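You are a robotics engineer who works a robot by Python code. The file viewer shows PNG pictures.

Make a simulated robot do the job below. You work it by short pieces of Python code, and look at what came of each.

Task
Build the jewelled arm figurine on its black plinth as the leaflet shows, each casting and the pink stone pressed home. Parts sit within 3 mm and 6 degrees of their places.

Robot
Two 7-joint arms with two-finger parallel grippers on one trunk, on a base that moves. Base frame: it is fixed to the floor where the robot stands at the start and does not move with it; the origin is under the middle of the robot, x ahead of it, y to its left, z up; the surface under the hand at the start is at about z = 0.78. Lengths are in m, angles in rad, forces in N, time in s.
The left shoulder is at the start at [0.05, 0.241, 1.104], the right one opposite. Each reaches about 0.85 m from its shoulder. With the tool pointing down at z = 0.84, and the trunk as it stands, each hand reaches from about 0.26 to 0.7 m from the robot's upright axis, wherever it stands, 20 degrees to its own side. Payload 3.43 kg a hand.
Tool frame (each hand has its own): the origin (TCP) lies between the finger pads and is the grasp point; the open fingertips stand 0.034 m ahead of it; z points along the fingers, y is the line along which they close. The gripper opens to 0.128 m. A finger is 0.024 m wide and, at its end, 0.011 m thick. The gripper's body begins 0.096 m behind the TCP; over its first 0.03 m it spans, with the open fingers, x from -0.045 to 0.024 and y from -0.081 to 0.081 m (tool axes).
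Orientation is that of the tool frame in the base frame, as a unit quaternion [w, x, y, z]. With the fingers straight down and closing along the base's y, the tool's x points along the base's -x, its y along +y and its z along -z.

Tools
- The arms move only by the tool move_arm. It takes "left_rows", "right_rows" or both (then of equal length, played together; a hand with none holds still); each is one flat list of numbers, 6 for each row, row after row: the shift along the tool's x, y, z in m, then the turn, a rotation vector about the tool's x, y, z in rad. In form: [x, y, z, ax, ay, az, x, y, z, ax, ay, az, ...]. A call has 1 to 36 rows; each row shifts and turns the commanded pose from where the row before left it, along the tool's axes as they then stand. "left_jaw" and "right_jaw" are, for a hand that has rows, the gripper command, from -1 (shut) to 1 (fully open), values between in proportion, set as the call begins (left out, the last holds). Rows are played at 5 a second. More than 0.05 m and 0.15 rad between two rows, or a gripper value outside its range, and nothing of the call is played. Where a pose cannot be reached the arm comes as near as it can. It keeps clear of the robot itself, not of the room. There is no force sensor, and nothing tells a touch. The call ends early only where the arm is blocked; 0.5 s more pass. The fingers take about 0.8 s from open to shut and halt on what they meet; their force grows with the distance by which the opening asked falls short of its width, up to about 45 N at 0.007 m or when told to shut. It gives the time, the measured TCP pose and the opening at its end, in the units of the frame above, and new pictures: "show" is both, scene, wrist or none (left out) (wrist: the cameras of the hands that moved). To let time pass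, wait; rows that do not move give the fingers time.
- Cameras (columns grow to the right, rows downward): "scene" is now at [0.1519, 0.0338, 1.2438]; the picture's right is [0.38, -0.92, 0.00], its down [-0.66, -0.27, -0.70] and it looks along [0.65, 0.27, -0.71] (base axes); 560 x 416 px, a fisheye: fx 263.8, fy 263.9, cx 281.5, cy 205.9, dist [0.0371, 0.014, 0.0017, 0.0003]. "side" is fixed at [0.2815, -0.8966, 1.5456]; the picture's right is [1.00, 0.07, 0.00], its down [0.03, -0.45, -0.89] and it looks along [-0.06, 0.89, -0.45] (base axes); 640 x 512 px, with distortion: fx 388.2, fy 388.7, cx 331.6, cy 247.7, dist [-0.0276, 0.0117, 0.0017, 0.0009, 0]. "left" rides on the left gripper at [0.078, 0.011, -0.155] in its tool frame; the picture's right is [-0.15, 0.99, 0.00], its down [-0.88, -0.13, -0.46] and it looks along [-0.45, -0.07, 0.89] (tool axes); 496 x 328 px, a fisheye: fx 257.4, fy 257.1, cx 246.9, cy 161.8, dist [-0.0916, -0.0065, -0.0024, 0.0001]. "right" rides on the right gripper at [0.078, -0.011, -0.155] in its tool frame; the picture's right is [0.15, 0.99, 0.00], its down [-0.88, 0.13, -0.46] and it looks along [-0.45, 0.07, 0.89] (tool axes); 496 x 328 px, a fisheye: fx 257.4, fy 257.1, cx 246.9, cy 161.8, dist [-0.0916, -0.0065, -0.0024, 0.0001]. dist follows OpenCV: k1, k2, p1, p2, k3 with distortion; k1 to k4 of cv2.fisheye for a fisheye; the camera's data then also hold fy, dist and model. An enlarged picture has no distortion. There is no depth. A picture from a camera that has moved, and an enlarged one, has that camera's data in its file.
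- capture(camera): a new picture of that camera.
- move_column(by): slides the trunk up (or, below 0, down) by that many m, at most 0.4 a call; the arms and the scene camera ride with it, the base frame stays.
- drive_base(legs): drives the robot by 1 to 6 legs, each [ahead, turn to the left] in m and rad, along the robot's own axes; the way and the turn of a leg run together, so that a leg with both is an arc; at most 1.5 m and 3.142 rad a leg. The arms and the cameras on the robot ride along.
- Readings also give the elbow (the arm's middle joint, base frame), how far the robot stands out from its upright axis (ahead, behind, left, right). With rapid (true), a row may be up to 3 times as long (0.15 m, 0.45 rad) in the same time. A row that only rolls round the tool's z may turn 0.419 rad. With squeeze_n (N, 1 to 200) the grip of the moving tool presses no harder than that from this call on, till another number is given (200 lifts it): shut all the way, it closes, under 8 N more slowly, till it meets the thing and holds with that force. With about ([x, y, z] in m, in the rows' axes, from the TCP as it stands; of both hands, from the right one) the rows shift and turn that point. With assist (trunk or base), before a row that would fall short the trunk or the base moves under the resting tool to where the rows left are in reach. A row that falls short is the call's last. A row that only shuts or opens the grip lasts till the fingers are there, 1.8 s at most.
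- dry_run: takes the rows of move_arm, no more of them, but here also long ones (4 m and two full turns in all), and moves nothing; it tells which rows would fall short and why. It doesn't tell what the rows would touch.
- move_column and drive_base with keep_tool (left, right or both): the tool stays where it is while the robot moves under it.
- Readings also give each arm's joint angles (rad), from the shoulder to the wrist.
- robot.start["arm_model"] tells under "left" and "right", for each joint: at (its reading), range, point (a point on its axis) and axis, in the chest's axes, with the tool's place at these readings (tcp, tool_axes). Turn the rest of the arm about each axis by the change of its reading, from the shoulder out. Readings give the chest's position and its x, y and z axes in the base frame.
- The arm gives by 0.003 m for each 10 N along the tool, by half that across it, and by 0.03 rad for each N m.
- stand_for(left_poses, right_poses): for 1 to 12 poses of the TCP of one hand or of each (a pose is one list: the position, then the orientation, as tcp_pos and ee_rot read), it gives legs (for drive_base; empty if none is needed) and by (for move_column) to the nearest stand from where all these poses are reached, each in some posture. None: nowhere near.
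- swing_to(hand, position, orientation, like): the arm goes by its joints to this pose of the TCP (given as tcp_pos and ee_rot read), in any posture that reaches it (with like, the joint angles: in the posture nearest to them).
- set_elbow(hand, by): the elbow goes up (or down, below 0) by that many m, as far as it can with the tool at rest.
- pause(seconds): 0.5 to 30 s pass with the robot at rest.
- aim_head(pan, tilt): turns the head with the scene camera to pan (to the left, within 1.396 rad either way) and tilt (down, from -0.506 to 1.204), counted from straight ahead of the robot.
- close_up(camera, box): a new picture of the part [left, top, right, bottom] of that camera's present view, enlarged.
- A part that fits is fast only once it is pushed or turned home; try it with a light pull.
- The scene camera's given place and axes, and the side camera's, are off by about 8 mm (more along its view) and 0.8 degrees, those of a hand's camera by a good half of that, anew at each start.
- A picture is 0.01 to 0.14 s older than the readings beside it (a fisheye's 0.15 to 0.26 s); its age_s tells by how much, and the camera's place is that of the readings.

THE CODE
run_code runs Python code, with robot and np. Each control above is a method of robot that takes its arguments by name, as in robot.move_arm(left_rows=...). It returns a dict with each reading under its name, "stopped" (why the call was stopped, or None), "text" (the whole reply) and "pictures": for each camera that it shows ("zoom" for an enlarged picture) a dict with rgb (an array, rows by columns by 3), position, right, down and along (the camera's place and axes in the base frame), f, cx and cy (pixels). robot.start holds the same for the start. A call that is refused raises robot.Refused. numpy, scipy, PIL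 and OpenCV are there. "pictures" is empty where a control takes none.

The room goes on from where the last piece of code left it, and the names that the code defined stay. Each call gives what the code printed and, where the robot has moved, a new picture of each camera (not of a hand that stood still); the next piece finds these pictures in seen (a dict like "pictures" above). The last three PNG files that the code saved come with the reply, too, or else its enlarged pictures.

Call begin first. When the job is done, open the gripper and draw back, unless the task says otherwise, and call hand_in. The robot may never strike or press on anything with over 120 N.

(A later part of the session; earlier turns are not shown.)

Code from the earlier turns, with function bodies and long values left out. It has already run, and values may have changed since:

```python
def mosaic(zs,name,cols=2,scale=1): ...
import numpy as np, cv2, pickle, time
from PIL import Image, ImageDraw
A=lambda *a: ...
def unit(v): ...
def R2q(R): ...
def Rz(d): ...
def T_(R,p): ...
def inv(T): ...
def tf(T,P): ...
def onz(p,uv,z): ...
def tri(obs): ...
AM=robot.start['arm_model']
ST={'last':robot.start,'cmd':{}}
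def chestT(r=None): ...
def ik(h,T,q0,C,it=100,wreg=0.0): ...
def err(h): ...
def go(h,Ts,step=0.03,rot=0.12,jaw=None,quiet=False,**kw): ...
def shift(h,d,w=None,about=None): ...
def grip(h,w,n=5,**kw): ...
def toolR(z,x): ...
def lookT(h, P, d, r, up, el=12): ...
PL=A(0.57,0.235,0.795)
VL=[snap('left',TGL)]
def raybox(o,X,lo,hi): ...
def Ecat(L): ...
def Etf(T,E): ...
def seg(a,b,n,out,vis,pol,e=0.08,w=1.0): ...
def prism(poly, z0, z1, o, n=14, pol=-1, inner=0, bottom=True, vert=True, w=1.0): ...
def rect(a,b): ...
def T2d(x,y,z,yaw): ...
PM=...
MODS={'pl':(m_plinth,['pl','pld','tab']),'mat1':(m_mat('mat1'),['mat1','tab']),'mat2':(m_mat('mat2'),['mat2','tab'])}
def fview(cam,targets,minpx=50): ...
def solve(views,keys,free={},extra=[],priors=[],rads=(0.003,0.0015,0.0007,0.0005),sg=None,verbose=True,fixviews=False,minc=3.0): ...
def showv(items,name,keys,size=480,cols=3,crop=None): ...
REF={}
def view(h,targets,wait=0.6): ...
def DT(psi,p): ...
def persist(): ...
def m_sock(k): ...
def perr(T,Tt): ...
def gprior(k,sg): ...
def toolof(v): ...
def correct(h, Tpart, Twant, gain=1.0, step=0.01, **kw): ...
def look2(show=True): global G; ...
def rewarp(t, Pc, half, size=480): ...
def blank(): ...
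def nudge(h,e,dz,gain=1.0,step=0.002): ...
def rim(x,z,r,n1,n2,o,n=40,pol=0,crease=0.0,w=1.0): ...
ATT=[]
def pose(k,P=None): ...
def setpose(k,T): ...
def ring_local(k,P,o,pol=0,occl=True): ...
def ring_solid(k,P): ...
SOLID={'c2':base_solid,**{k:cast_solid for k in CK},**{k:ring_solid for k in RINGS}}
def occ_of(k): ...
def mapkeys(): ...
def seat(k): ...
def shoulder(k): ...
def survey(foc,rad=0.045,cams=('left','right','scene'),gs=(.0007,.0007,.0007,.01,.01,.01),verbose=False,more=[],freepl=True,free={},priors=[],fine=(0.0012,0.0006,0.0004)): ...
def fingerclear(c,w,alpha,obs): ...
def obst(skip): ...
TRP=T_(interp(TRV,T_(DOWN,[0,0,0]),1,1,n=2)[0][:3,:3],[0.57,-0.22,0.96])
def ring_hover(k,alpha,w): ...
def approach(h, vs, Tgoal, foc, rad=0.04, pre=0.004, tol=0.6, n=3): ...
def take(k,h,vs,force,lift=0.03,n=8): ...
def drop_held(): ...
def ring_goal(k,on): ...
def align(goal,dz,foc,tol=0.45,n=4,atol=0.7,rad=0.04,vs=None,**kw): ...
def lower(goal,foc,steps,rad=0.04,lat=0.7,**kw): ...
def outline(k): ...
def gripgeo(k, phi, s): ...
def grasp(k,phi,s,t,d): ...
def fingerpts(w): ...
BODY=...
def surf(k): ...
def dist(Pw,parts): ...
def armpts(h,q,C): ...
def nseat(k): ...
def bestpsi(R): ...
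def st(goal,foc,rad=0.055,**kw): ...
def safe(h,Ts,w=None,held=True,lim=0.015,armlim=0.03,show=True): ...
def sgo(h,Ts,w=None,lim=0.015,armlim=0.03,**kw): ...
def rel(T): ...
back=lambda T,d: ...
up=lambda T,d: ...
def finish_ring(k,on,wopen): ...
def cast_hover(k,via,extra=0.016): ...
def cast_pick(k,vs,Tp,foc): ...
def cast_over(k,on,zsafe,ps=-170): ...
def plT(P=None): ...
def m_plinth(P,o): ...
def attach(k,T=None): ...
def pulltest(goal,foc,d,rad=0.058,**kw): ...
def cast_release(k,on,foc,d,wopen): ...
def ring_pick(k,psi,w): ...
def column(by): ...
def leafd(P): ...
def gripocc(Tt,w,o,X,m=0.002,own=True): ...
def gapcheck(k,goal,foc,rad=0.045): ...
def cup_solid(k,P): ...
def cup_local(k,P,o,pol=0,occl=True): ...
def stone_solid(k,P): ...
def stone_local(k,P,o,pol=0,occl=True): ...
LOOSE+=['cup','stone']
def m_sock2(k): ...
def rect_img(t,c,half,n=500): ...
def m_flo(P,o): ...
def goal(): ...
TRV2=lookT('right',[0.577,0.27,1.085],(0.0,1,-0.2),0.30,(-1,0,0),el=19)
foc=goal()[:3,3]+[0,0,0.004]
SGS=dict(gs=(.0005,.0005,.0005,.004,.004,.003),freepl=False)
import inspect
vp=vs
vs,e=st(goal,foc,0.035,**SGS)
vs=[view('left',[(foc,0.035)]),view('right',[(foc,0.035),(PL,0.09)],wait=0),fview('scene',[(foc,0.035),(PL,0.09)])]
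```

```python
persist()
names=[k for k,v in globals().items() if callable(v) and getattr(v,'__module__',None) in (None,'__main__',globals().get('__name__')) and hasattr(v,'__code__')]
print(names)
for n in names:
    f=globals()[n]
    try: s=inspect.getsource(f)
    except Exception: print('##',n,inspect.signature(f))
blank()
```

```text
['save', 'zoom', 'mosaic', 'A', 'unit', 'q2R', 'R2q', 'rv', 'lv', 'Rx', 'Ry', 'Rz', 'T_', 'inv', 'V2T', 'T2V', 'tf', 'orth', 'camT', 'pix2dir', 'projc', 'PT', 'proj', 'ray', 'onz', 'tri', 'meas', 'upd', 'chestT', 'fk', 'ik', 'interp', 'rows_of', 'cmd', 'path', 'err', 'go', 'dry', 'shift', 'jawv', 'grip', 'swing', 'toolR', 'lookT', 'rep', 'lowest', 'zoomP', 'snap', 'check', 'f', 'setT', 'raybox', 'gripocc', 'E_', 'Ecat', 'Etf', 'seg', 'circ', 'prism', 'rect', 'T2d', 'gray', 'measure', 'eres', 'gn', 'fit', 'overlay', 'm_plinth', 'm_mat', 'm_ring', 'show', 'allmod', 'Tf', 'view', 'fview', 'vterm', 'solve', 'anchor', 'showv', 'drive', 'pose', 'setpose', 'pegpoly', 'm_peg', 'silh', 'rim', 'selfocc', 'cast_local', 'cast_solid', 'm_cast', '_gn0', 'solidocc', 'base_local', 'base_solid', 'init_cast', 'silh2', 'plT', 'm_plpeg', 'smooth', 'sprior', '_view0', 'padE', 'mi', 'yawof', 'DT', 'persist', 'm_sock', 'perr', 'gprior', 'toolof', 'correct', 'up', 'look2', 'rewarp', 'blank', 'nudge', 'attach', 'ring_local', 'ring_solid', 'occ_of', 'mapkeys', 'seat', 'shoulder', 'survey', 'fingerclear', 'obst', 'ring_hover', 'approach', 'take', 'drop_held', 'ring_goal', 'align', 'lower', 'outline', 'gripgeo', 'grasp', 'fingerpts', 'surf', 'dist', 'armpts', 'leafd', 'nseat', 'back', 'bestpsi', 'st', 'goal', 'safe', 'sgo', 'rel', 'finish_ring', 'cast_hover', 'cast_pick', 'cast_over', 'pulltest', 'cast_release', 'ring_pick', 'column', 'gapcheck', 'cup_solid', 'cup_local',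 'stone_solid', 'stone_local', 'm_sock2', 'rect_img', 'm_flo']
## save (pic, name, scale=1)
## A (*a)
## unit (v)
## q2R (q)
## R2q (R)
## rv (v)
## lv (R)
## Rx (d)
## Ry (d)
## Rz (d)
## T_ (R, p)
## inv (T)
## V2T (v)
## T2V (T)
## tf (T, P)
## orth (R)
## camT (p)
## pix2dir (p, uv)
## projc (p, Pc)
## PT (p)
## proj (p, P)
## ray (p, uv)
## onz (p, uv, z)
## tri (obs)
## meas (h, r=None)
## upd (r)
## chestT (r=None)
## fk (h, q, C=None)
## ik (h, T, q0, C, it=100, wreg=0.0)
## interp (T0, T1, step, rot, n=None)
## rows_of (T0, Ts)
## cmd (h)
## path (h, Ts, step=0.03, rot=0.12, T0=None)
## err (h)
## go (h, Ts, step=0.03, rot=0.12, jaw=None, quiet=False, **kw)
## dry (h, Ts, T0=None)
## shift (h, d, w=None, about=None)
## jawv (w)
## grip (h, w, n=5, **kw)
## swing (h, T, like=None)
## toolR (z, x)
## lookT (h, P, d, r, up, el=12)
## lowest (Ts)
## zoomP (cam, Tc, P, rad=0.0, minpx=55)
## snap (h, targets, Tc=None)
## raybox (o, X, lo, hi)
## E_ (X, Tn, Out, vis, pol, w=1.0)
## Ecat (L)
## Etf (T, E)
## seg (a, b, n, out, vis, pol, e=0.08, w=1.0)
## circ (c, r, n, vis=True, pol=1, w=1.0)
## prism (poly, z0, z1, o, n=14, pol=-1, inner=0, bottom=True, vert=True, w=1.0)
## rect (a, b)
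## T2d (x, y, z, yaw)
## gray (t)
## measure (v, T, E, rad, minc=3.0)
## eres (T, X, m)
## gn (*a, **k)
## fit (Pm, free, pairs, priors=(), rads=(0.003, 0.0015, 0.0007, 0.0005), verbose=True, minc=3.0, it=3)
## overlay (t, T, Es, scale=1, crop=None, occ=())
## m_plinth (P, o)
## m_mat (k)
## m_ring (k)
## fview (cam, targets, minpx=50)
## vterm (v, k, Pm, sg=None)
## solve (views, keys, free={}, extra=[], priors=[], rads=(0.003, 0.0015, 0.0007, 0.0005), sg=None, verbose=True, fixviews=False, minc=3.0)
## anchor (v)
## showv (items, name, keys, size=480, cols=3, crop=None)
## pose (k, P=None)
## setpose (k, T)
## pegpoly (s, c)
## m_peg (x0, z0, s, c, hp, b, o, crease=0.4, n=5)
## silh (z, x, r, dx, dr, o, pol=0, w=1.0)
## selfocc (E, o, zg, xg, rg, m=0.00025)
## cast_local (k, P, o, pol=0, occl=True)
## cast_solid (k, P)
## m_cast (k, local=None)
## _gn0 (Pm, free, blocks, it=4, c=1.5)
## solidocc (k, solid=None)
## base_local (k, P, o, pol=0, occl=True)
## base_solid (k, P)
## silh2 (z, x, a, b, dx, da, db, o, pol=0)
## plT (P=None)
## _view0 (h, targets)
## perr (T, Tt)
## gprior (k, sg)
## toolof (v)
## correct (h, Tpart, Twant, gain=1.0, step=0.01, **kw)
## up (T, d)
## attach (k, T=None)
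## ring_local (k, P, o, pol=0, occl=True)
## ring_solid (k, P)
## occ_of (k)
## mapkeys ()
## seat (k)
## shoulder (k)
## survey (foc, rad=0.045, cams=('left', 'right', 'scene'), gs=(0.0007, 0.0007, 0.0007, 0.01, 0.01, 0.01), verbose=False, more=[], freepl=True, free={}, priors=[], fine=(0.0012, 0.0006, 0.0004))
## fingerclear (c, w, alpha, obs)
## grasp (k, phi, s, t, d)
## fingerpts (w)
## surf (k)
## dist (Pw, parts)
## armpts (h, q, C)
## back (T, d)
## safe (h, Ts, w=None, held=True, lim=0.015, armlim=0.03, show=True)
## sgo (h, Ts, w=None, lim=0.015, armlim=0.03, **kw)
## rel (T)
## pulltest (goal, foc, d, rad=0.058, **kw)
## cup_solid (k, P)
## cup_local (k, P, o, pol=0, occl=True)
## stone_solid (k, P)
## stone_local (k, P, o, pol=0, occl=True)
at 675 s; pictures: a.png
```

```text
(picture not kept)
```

```python
import dis
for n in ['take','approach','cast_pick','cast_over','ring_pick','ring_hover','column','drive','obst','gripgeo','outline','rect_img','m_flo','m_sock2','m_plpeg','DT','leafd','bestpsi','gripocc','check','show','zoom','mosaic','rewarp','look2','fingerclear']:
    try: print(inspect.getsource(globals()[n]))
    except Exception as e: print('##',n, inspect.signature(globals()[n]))
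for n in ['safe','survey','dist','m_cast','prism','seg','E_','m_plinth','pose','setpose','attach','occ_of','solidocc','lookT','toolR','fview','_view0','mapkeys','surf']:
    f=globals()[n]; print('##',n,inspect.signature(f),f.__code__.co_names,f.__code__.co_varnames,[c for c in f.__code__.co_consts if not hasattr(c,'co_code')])
print(MODS.keys()); print(REF); print(SOLID.keys()); print(PM['pl'],PM.get('pld'))
print({k:v for k,v in PM.items() if k.startswith('pl')})
blank()
```

```text
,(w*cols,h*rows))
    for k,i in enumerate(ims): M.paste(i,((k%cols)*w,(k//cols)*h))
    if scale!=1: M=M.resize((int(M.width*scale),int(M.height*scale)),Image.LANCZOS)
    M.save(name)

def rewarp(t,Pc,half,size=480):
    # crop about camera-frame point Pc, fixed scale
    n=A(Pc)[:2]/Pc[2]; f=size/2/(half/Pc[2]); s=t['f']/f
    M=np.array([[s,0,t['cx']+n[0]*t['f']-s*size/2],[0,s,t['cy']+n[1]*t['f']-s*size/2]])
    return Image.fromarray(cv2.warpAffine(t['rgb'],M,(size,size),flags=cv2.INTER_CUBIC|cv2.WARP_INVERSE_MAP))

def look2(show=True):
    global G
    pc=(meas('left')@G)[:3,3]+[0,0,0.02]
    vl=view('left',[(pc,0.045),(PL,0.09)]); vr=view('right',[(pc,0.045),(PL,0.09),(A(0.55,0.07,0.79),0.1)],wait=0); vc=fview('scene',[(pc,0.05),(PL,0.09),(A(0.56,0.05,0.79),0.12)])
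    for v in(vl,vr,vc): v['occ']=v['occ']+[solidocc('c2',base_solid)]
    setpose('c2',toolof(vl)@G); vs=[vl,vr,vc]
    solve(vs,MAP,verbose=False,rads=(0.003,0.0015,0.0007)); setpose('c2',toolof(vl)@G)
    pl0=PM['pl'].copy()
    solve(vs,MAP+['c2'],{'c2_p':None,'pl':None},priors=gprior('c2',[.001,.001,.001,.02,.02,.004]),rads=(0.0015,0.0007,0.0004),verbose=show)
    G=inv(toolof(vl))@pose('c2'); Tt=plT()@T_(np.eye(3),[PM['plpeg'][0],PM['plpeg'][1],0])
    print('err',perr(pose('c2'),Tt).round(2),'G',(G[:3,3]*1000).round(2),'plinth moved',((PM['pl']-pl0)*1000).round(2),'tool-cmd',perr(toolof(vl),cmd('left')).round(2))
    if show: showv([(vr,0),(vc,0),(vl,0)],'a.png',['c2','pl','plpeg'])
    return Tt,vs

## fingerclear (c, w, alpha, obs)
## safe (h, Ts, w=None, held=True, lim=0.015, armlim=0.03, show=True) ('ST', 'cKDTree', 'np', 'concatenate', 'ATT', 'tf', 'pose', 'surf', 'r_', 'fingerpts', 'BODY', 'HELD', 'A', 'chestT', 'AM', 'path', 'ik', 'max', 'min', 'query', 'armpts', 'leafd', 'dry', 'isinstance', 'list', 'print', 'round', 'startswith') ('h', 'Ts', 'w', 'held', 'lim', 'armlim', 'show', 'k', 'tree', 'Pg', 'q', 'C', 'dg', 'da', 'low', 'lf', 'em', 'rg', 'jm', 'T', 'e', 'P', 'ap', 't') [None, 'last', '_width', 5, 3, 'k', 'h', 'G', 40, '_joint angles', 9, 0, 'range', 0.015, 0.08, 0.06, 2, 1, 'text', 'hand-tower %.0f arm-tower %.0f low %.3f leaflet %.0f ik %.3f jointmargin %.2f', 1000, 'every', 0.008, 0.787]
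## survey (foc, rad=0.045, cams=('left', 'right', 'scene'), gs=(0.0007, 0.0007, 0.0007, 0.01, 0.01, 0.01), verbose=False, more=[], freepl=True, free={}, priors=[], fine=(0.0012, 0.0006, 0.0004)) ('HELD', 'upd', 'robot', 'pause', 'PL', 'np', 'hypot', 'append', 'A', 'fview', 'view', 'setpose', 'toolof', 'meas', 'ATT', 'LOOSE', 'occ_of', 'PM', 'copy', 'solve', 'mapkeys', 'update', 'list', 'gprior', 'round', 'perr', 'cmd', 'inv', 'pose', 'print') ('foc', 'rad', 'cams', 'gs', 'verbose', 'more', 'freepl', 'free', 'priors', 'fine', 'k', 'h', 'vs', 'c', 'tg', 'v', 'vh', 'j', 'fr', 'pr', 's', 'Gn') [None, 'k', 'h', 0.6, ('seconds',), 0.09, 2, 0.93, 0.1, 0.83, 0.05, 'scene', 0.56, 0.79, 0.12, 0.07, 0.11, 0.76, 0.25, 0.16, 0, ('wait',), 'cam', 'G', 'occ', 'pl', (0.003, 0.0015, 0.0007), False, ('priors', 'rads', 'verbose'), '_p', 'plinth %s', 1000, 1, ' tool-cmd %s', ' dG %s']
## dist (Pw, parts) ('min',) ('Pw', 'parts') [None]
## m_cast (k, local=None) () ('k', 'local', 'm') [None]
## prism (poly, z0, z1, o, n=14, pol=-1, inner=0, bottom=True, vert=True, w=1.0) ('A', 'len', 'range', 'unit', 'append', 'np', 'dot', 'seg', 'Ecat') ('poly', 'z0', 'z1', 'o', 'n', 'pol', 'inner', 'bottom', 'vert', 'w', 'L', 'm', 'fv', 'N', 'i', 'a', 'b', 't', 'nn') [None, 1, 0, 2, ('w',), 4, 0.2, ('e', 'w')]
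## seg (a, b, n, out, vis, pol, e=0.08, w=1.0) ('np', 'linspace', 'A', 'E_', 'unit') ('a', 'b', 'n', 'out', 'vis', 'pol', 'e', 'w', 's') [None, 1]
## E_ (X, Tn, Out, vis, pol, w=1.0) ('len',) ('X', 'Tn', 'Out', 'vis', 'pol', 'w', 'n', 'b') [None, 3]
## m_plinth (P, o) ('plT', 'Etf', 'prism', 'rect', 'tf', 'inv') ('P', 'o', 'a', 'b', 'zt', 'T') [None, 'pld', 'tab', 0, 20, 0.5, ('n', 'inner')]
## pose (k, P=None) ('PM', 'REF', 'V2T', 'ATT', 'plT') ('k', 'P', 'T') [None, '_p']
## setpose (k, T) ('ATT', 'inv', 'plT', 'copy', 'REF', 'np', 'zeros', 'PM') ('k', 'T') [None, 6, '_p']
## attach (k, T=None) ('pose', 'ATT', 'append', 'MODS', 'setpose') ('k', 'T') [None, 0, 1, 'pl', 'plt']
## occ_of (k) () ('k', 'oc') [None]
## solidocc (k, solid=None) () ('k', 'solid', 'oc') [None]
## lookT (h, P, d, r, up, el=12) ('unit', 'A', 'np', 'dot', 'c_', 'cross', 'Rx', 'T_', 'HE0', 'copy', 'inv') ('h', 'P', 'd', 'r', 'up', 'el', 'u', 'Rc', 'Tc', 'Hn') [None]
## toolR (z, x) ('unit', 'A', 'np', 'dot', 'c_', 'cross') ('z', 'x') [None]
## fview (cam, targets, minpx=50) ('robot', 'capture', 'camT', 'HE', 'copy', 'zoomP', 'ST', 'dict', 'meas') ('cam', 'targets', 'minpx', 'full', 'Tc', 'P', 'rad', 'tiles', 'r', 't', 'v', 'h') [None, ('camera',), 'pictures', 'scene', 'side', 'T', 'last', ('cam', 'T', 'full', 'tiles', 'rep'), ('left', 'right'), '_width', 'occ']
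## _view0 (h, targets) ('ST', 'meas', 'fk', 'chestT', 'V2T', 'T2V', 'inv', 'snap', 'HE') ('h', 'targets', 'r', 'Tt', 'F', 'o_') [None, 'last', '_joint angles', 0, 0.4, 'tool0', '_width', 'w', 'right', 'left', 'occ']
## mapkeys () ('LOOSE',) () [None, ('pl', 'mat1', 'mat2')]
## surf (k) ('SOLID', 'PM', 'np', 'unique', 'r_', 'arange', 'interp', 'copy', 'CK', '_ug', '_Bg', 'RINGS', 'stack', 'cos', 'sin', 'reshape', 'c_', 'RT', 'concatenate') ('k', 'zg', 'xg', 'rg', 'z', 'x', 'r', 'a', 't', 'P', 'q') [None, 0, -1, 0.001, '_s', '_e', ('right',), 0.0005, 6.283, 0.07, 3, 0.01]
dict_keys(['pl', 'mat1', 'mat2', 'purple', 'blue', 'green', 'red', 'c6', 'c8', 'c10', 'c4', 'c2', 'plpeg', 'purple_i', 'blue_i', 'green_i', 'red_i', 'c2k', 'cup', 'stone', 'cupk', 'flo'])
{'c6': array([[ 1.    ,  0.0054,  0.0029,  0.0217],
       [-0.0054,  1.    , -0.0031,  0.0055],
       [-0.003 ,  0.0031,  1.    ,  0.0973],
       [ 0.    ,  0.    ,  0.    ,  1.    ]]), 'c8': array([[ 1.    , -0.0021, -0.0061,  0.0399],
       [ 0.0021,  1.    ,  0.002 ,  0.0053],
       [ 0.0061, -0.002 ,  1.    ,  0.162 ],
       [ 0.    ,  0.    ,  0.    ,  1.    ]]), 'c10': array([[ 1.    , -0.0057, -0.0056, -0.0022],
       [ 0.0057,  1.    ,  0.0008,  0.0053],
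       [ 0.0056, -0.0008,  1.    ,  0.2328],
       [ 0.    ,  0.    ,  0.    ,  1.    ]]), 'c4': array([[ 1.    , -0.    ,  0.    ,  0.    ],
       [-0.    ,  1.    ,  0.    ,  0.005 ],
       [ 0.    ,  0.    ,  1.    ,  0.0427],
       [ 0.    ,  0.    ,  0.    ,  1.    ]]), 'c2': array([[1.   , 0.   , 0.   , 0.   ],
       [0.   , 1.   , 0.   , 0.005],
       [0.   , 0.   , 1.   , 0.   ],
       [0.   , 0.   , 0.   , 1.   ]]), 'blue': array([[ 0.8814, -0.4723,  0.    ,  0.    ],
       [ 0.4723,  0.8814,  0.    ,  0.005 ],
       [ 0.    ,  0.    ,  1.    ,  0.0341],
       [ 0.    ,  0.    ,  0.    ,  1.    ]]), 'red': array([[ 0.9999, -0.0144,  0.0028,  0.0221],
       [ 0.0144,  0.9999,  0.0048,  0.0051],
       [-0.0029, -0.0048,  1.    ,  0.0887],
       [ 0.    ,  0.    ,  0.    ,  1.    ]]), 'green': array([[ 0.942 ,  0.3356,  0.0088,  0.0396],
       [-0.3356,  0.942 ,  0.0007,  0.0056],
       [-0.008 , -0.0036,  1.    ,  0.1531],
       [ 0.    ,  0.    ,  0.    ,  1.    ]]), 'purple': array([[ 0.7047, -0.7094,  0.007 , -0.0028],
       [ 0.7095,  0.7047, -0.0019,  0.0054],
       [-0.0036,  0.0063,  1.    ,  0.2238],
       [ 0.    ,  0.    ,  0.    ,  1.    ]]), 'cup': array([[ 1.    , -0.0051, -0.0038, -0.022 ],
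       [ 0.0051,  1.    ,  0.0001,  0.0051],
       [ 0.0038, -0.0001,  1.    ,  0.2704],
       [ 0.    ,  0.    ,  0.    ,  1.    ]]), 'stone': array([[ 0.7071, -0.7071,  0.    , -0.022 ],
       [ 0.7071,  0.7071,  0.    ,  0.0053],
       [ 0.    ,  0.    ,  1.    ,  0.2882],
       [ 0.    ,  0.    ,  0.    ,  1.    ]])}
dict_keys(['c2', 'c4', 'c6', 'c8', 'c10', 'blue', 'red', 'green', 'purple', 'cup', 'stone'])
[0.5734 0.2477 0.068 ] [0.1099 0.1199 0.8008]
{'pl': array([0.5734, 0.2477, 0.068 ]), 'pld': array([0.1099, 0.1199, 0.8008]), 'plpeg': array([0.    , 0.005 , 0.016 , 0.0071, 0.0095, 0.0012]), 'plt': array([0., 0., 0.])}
at 675 s; pictures: a.png
```

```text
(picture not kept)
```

```python
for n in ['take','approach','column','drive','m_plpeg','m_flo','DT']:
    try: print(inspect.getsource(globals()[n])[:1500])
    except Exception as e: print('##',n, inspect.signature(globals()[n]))
print(MODS['c2'],MODS['pl'],MODS['plpeg'],MODS['stone'],MODS['mat1'])
print(SOLID['stone'])
print([ (len(v['tiles']),v['cam']) for v in VL])
ims=[Image.fromarray(v['tiles'][4]['rgb']).resize((400,400)) for v in VL if len(v['tiles'])>4]
mosaic(ims,'a.png',4)
```

```text
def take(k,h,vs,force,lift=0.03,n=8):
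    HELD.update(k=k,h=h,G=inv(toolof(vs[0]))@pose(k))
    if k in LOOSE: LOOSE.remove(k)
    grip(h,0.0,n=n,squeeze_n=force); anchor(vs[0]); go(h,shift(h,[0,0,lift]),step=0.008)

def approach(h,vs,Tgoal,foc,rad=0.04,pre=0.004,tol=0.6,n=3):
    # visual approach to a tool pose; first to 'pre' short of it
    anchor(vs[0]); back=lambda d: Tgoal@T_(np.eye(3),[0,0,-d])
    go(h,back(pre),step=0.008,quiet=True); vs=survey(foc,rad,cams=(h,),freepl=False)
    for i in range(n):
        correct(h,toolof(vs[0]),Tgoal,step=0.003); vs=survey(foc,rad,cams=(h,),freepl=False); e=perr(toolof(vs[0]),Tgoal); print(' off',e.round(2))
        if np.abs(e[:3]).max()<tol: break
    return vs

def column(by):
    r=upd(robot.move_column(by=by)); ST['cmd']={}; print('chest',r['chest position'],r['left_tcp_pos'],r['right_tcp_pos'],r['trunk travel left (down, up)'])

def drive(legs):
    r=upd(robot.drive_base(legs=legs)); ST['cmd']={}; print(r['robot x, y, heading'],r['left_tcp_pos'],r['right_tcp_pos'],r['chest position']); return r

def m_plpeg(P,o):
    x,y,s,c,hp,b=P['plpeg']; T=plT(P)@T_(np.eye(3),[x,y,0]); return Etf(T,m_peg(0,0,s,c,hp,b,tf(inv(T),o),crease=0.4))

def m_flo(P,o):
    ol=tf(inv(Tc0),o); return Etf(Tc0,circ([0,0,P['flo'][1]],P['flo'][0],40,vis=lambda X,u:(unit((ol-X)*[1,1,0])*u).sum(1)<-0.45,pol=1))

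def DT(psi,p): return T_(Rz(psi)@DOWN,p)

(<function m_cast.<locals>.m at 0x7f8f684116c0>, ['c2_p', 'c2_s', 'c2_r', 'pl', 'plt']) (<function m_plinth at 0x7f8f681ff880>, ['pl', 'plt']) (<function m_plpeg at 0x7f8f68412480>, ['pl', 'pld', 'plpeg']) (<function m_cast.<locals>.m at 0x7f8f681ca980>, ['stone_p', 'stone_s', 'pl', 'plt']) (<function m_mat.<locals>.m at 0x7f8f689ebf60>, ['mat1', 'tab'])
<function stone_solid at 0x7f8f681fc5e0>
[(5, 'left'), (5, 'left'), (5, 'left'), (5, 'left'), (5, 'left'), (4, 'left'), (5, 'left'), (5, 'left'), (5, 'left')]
at 675 s; pictures: a.png
```

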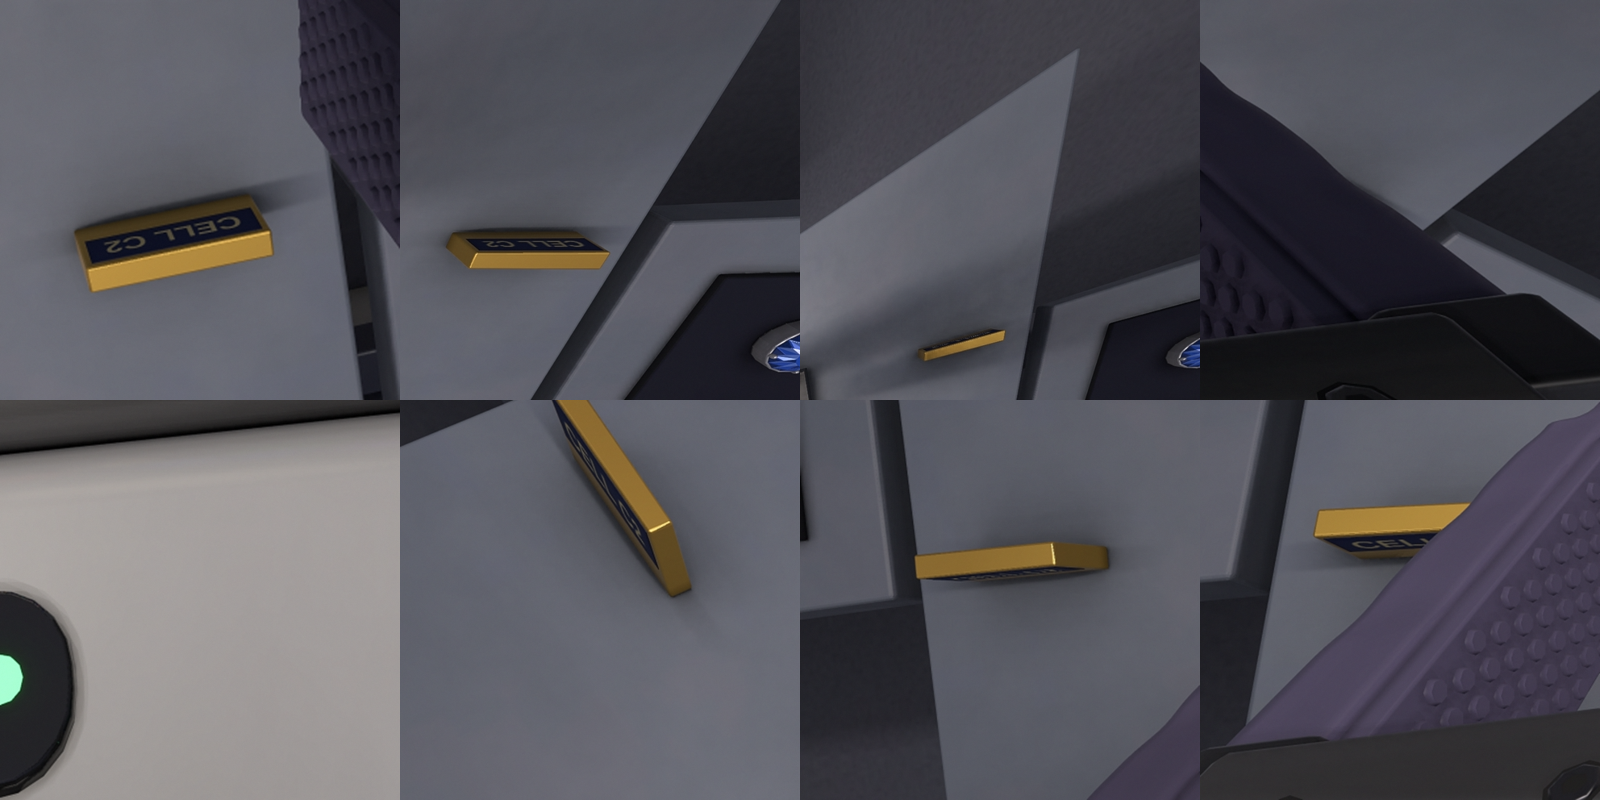

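```python
NP=A(0.51,0.44,0.79); SLP=tf(plT(),A(0,-0.04,0))
vc=fview('scene',[(NP,0.04),(SLP,0.045)])
vl=view('left',[(NP,0.04),(SLP,0.045)],wait=0)
z1=robot.close_up(camera='scene',box=[328,196,372,232])['pictures']['zoom']
z2=robot.close_up(camera='left',box=[362,140,402,182])['pictures']['zoom']
z3=robot.close_up(camera='left',box=[360,92,404,146])['pictures']['zoom']
ims=[Image.fromarray(t['rgb']).resize((500,500)) for t in vc['tiles']+vl['tiles']]+[Image.fromarray(z2['rgb']).rotate(90,expand=True).resize((500,500)),Image.fromarray(z3['rgb']).rotate(90,expand=True).resize((500,500))]
mosaic(ims,'a.png',3)
```

```text
at 675 s; pictures: a.png
```

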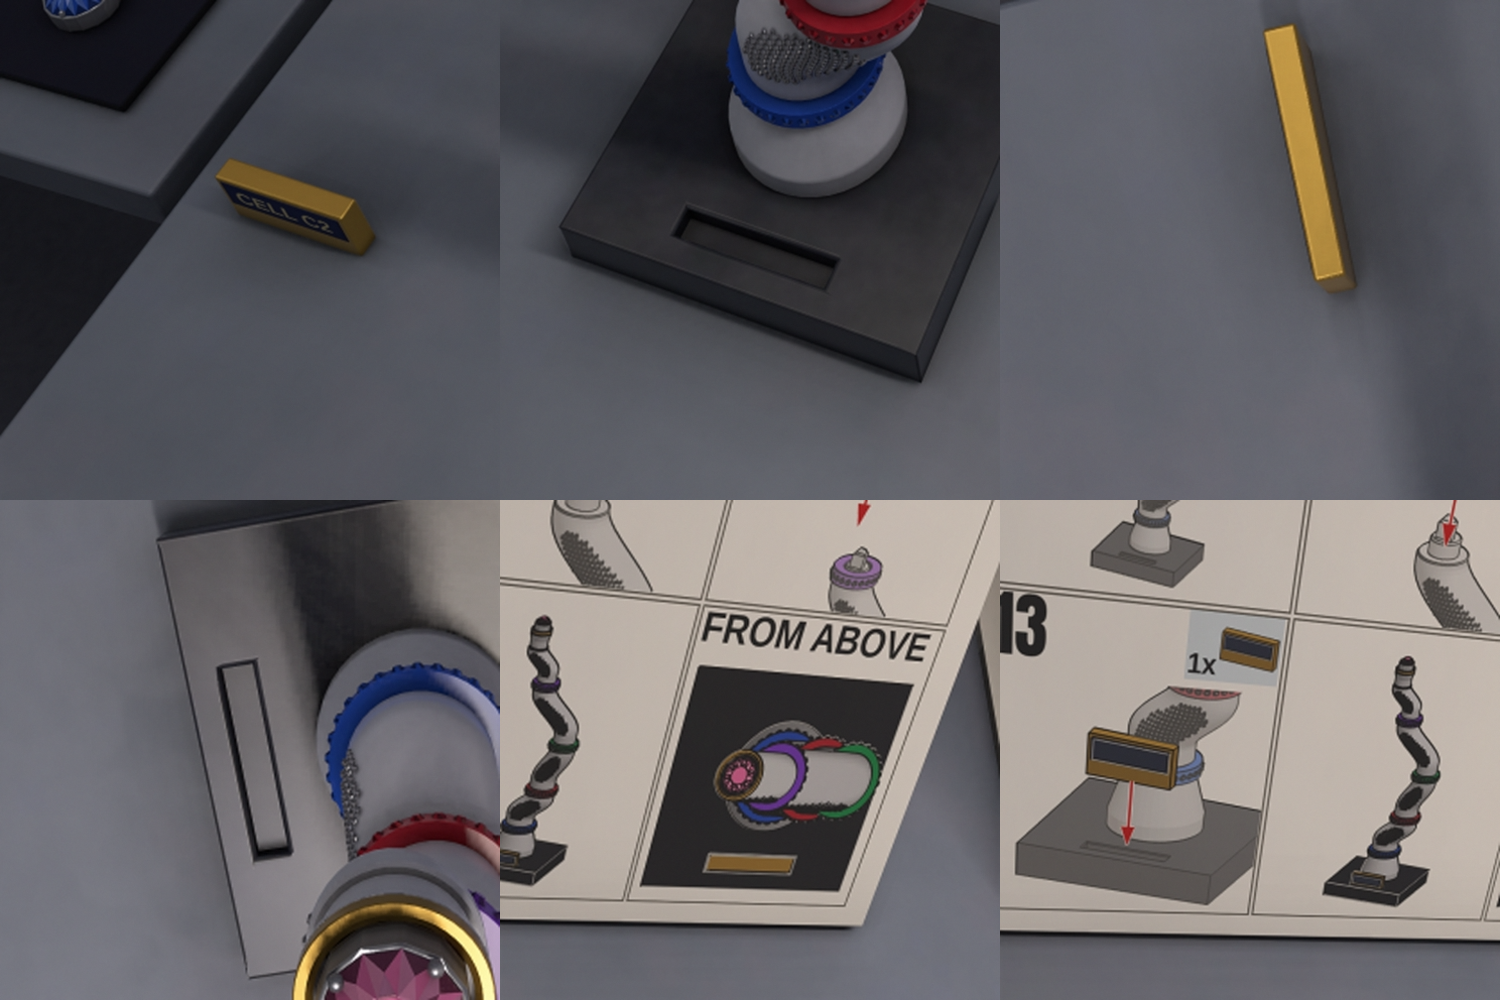

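```python
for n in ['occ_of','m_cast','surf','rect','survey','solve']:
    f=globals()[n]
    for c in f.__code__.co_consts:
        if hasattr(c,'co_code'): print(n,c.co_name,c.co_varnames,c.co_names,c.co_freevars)
dis.dis(occ_of); dis.dis(raybox)
print(rect(2,1)); print(stone_solid('stone',PM)); print(vl.keys(), vl['occ'], vc.keys())
blank()
```

```text
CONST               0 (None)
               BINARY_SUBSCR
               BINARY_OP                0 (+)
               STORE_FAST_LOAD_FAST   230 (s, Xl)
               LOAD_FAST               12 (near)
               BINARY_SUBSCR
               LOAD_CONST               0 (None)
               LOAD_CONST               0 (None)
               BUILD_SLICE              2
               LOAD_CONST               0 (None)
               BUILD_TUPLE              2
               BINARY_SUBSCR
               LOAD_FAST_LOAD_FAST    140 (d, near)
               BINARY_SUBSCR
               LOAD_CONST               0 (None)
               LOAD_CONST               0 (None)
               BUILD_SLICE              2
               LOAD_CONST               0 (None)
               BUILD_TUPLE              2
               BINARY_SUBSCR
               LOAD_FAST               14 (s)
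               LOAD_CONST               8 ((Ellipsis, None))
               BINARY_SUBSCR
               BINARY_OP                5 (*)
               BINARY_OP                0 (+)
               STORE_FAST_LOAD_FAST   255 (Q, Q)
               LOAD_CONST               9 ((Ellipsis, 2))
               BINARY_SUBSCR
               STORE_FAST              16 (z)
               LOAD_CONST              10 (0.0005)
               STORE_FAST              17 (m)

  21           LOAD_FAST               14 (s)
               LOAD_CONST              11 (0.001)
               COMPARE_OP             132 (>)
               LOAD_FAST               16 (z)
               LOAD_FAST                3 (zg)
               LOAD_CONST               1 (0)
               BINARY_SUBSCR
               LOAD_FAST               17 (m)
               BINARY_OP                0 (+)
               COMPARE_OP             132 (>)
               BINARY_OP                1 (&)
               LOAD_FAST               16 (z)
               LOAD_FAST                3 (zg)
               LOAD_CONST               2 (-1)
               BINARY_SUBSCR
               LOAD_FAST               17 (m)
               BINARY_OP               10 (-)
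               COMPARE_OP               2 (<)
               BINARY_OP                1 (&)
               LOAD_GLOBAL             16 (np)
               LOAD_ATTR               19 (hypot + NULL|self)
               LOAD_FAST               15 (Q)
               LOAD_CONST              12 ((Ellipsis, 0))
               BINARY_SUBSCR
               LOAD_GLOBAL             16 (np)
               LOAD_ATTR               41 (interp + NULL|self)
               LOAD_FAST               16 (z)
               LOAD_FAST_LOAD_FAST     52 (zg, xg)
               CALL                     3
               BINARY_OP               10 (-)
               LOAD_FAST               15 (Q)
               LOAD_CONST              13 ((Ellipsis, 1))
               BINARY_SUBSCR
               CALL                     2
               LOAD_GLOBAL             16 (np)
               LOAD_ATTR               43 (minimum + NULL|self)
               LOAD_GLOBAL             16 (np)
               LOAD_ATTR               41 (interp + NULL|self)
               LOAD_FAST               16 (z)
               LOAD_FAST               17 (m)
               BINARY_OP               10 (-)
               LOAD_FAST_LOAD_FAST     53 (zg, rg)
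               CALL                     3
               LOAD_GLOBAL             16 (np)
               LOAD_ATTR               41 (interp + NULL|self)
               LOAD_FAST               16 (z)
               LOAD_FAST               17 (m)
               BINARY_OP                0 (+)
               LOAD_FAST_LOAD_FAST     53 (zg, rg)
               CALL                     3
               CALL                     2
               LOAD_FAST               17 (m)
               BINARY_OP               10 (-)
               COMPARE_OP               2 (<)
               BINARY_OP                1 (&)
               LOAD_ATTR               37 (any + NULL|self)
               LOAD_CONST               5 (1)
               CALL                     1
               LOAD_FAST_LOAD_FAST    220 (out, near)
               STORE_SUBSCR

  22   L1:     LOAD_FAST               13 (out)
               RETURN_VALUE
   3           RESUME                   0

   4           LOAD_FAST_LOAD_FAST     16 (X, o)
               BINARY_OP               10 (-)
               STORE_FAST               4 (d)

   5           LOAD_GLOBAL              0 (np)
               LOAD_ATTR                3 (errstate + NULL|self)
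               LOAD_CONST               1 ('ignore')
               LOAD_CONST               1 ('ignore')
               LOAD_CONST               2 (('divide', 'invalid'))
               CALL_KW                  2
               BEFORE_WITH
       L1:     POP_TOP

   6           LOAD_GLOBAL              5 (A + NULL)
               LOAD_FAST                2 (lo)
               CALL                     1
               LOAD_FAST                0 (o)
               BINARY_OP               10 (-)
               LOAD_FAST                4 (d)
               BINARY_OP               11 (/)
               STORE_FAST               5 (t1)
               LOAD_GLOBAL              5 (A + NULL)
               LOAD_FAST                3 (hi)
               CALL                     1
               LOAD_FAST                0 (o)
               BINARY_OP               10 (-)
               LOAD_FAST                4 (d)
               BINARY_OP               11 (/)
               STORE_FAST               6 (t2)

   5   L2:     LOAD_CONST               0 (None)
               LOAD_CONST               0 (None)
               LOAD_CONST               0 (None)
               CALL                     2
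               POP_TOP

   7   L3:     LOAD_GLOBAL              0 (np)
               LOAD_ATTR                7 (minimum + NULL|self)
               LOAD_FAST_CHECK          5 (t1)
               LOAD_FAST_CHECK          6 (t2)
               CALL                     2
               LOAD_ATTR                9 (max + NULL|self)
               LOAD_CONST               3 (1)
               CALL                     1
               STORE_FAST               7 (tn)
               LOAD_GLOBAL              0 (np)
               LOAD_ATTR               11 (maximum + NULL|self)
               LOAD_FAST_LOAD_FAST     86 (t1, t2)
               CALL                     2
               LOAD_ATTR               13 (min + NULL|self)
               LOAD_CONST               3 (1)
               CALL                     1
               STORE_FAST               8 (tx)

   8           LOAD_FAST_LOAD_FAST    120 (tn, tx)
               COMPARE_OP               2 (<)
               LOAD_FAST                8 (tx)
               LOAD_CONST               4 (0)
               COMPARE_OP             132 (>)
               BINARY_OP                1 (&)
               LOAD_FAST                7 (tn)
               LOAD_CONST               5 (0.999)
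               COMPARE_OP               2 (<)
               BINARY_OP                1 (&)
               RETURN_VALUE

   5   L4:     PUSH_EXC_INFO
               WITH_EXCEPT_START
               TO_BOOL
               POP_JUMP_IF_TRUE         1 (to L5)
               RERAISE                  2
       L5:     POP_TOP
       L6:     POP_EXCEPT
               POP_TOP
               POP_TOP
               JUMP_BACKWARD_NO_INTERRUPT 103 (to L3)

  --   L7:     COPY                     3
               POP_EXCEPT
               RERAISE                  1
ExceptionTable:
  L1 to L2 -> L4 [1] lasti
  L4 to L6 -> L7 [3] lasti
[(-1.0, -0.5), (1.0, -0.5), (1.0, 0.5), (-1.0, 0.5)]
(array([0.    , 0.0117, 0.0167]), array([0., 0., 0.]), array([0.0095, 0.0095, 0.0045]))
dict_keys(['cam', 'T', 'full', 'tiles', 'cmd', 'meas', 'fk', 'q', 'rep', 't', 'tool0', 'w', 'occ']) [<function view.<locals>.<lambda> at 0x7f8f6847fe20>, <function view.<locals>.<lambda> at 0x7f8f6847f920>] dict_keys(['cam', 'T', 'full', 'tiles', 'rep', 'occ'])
at 675 s; pictures: a.png
```

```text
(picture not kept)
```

```python
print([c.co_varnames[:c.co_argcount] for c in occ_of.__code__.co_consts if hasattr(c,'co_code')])
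for v in (vc,vl): v['occ']=v['occ']+[occ_of(j) for j in ATT]
solve([vc,vl],mapkeys()+ATT,rads=(0.003,0.0015,0.0007),verbose=True)
t=vc['tiles'][0]; print(t.keys(), t['rgb'].shape, vl['tiles'][0]['rgb'].shape)
def sc(t,uv,n=500): return (A(uv)+.5)*A(t['rgb'].shape[1],t['rgb'].shape[0])/n-.5
for a,b in [((217,179),(265,31)),((229,160),(293,26)),((357,201),(342,275)),((343,219),(316,280))]:
    print(tri([(vc['tiles'][0],sc(vc['tiles'][0],a)),(vl['tiles'][0],sc(vl['tiles'][0],b))]))
for a in [(171,235),(186,205),(341,258),(331,290)]:
    print(tf(inv(plT()),onz(vc['tiles'][1],sc(vc['tiles'][1],a),0.8008))*1000)
for a in [(216,165),(257,159),(294,355),(254,362)]:
    print(tf(inv(plT()),onz(vl['tiles'][1],sc(vl['tiles'][1],a),0.8008))*1000)
blank()
```

```text
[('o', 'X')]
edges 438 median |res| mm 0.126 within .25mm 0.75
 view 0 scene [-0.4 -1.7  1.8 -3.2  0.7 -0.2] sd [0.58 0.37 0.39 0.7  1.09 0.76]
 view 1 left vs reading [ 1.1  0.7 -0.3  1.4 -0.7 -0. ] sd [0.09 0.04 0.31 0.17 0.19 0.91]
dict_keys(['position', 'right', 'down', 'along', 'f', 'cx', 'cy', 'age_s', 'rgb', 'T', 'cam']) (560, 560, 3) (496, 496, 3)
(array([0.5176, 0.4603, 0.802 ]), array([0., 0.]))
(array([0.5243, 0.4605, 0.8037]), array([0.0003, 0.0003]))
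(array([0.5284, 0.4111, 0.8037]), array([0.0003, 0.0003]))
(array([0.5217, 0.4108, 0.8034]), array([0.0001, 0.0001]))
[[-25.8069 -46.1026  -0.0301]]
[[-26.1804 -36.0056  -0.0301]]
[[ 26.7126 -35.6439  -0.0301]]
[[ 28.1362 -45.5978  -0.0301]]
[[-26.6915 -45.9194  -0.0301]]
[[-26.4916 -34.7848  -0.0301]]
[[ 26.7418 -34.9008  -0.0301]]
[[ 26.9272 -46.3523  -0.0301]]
at 675 s; pictures: a.png
```

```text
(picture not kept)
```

```python
PM['np_s']=A(0.05,0.007,0.0223)
def np_local(k,P,o,pol=0,occl=True):
    L,Tk,H=P['np_s']; return prism(rect(L,Tk),0.0012,H,o,n=12,pol=0,inner=0.5,bottom=False)
def m_np(P,o):
    T=pose('np',P); return Etf(T,np_local('np',P,tf(inv(T),o)))
MODS['np']=(m_np,['np_p','np_s'])
SOLID['np']=lambda k,P:(A(0,0.011,P['np_s'][2]),A(0,0,0),A(0.0035,0.0035,0.0035))
_occ0=globals().get('_occ0',occ_of)
def occ_of(k):
    if k!='np': return _occ0(k)
    def oc(o,X):
        Ti=inv(pose('np')); L,Tk,H=PM['np_s']; m=0.0005
        return raybox(tf(Ti,o),tf(Ti,X),[-L/2+m,-Tk/2+m,m],[L/2-m,Tk/2-m,H-m])
    return oc
PM['slot']=A(0,-0.0405,0.0533,0.011,0.0)
def slT(P=None):
    P=PM if P is None else P
    return plT(P)@T_(np.eye(3),[P['slot'][0],P['slot'][1],0])
def m_slot(P,o):
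    T=slT(P); a,b=P['slot'][2:4]; c=[A(*p,0) for p in rect(a,b)]; L=[]
    for i in range(4):
        p,q=c[i],c[(i+1)%4]; tn=unit(q-p); L.append(seg(p,q,14 if i%2==0 else 5,A(tn[1],-tn[0],0),True,0))
    return Etf(T,Ecat(L))
MODS['slot']=(m_slot,['pl','slot'])
setpose('np',T2d(0.523,0.4357,0.781,0)@T_(Rz(-90+4.7),[0,0,0]))
print(pose('np'),plT())
showv([(vc,0),(vl,0),(vc,1),(vl,1)],'a.png',['np','slot'],700,2)
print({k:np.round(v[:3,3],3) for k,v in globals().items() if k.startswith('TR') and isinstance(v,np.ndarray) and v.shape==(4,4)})
```

```text
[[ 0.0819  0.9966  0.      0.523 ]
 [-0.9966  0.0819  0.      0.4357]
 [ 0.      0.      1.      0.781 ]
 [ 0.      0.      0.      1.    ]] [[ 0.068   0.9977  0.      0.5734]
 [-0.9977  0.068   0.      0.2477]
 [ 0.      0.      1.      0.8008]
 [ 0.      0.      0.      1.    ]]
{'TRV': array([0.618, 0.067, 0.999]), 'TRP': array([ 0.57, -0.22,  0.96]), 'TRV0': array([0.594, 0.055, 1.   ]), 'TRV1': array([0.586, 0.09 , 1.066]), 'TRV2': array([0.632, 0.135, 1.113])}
at 675 s; pictures: a.png
```

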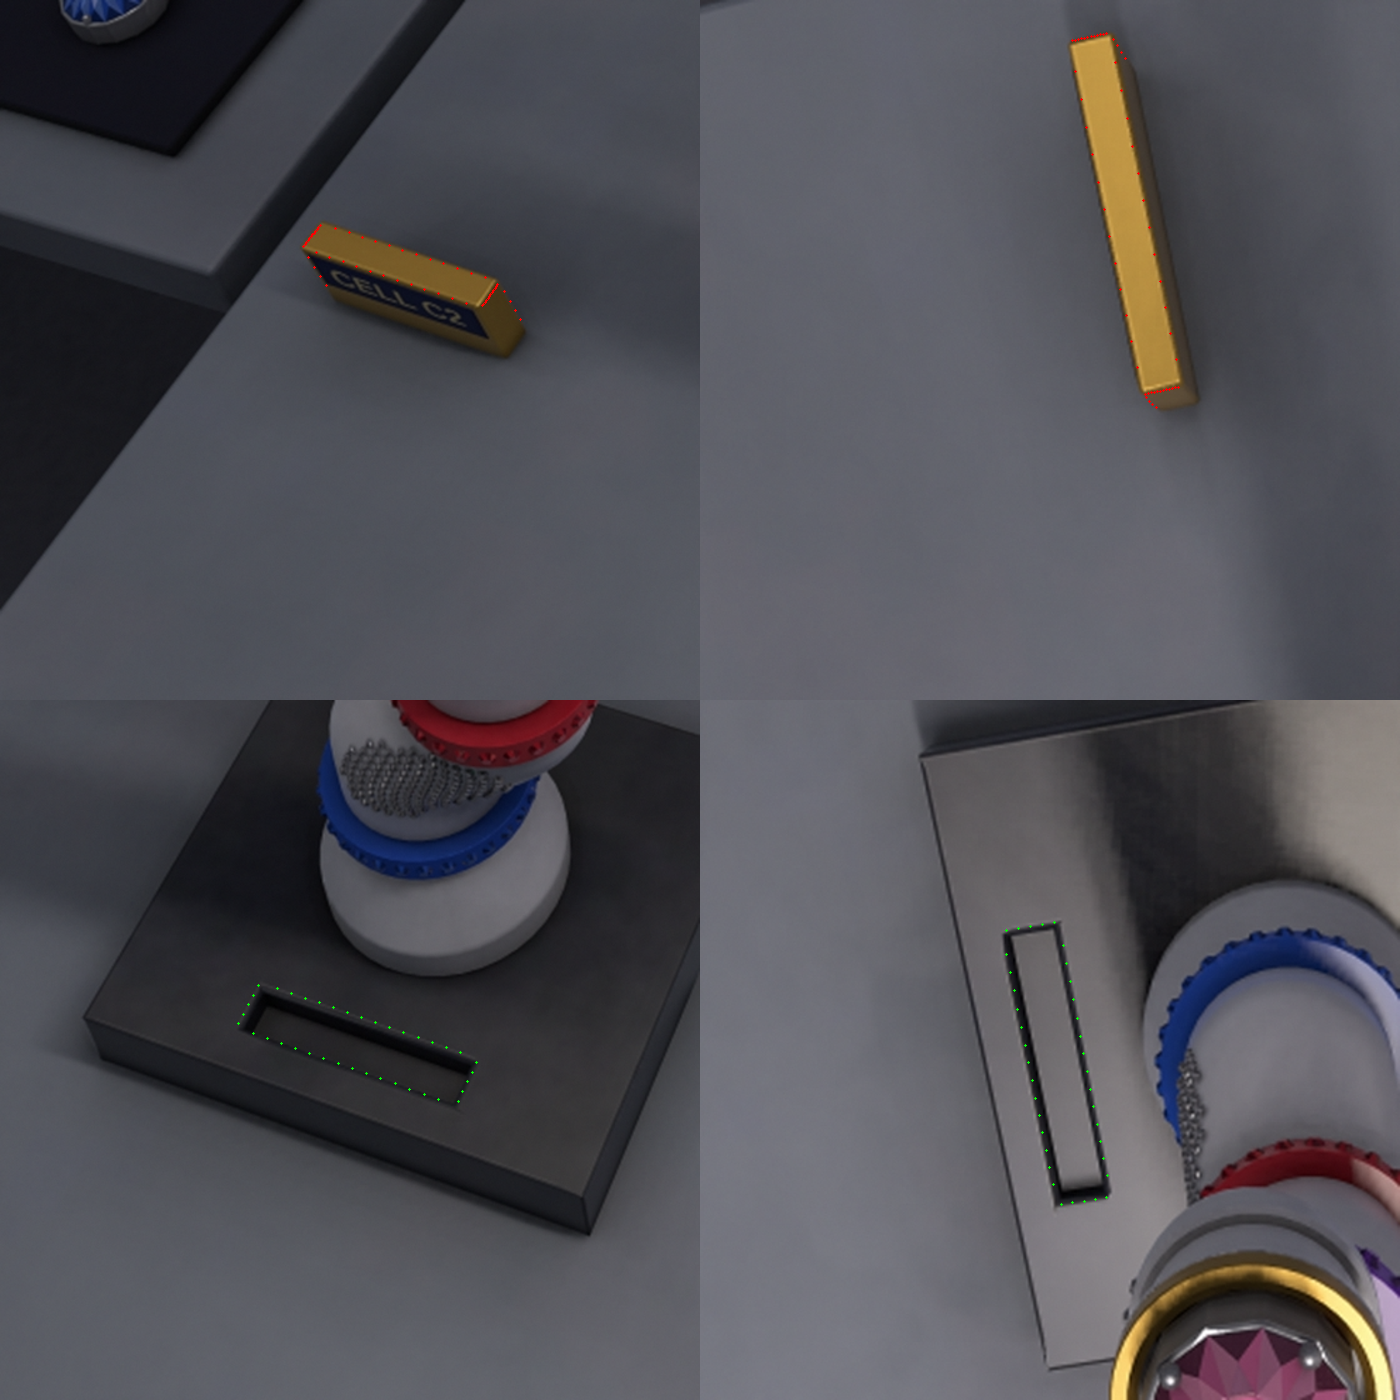

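```python
from scipy.spatial import cKDTree
def npgrasp(t,hf=0.0135,yo=0.0):
    t=np.radians(t); z=A(0,np.sin(t),-np.cos(t)); R=toolR(z,A(0,-np.cos(t),-np.sin(t)))
    return T_(R,A(0,yo,hf)-0.034*z)
SD=0.006
def goal(): return up(slT(),-SD)
tree=cKDTree(np.concatenate([tf(pose(k),surf(k)) for k in ATT]))
for t in (20,25,30,35):
    Gt=npgrasp(t); T=goal()@Gt
    print(t,T[:3,3].round(3),T[:3,1].round(2),[round(tree.query(tf(up(T,dz),np.r_[fingerpts(w),BODY]))[0].min()*1000) for dz in (0,0.02,0.05) for w in (0.05,0.07)], 'low',tf(T,fingerpts(0.05))[:,2].min()-0.8008)
Gt=npgrasp(27)
SLP=slT()[:3,3]
def P7(T): return list(map(float,np.r_[T[:3,3],R2q(T[:3,:3])]))
print(BODY.min(0),BODY.max(0))
print(TRV2, TRP)
cands={}
for name,d,r,upv,el in [('a',A(0.15,1,-0.5),0.26,A(0,0,1),12),('b',A(0.1,1,-0.45),0.27,A(1,0,0),8),('c',A(0.1,1,-0.45),0.27,A(-1,0,0),8),('d',A(0.1,1,-0.45),0.27,A(0,0,-1),8)]:
    T=lookT('right',SLP,d,r,upv,el); cands[name]=T
    P=tf(T,np.r_[fingerpts(0.004),BODY]); print(name,T[:3,3].round(3),T[:3,2].round(2),T[:3,0].round(2),'low',P[:,2].min().round(3),'tower',tree.query(P)[0].min().round(3))
print(ST['last']['robot x, y, heading'],ST['last']['chest position'],ST['last']['trunk travel left (down, up)'])
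blank()
```

```text
20 [0.521 0.244 0.84 ] [-0.07  1.    0.  ] [15, 21, 18, 25, 19, 22] low 0.0034258866951601963
25 [0.519 0.244 0.839] [-0.07  1.    0.  ] [15, 21, 19, 25, 19, 23] low 0.0024587092741797933
30 [0.516 0.244 0.838] [-0.07  1.    0.  ] [15, 22, 19, 25, 19, 23] low 0.001530128415068166
35 [0.514 0.244 0.836] [-0.07  1.    0.  ] [16, 22, 19, 26, 19, 23] low 0.0006472111788556889
[-0.047 -0.081 -0.28 ] [ 0.1    0.081 -0.096]
[[-0.9791  0.1464 -0.1414  0.6322]
 [-0.1078  0.2165  0.9703  0.1349]
 [ 0.1727  0.9652 -0.1962  1.1128]
 [ 0.      0.      0.      1.    ]] [[-0.9964  0.0633 -0.0572  0.57  ]
 [ 0.017   0.8045  0.5937 -0.22  ]
 [ 0.0836  0.5906 -0.8026  0.96  ]
 [ 0.      0.      0.      1.    ]]
a [0.519 0.148 0.81 ] [ 0.14  0.97 -0.19] [0.18 0.17 0.97] low 0.774 tower 0.051
b [0.501 0.155 0.84 ] [ 0.41  0.83 -0.37] [ 0.9  -0.43  0.03] low 0.799 tower 0.059
c [0.547 0.152 0.843] [-0.24  0.88 -0.4 ] [-0.96 -0.16  0.23] low 0.8 tower 0.04
d [0.524 0.163 0.863] [ 0.07  0.72 -0.69] [-0.21 -0.66 -0.72] low 0.83 tower 0.042
[0.1696, 0.0008, 0.005] [0.171, 0.0009, 1.2138] [-0.385, 0.016]
at 675 s; pictures: a.png
```

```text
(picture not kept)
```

```python
Gt=npgrasp(25,hf=0.014)
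TPk=pose('np')@Gt; TSl=goal()@Gt
TRS=lookT('right',SLP,A(0.03,1,-0.45),0.32,A(-1,0,0),6)
P=tf(TRS,np.r_[fingerpts(0.004),BODY]); print(TRS.round(3),'low',P[:,2].min().round(3),'tower',tree.query(P)[0].min().round(3))
print(robot.stand_for(left_poses=[P7(TPk),P7(TSl),P7(up(TSl,0.06))],right_poses=[P7(TRS)])['text'])
C=chestT(); ql=A(ST['last']['left_joint angles']); qr=A(ST['last']['right_joint angles']); print(ql,qr)
print(AM['left'].keys() if isinstance(AM['left'],dict) else type(AM['left']))
def jm(h,q):
    rg=A([j['range'] for j in AM[h]['joints']]) if 'joints' in AM[h] else None
    return np.minimum(q-rg[:,0],rg[:,1]-q)
for dx in (0,-0.06,-0.12,-0.17):
  for dz in (0,-0.08,-0.16):
    C2=C.copy(); C2[0,3]+=dx; C2[2,3]+=dz
    out=[]
    for h,q0,Ts in (('left',ql,[up(TPk,0.15),TPk,TSl]),('right',qr,[TRS])):
        q=q0
        for T in Ts:
            q,e=ik(h,T,q,C2,it=200); out.append((round(float(np.max(e)),3),round(float(jm(h,q).min()),2)))
    print(dx,dz,out)
blank()
```

```text
[[-0.932  0.139 -0.335  0.546]
 [-0.241  0.453  0.858  0.108]
 [ 0.271  0.881 -0.389  0.863]
 [ 0.     0.     0.     1.   ]] low 0.817 tower 0.07
legs: [[0.0, -1.571], [-0.075, 0.0], [0.0, 1.571]]
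by: 0.0
[ 2.08   0.962 -1.614  1.833  1.96  -1.847 -0.595] [ 0.904  0.209 -0.761  1.529 -1.34   1.077 -2.269]
dict_keys(['at', 'range', 'point', 'axis', 'slides', 'tcp', 'tool_axes'])
Traceback (most recent call last):
  File "code128", line 18, in <module>
    q,e=ik(h,T,q,C2,it=200); out.append((round(float(np.max(e)),3),round(float(jm(h,q).min()),2)))
                                                                               ~~^^^^^
  File "code128", line 10, in jm
    return np.minimum(q-rg[:,0],rg[:,1]-q)
                        ~~^^^^^
TypeError: 'NoneType' object is not subscriptable
at 675 s; pictures: scene, side
```

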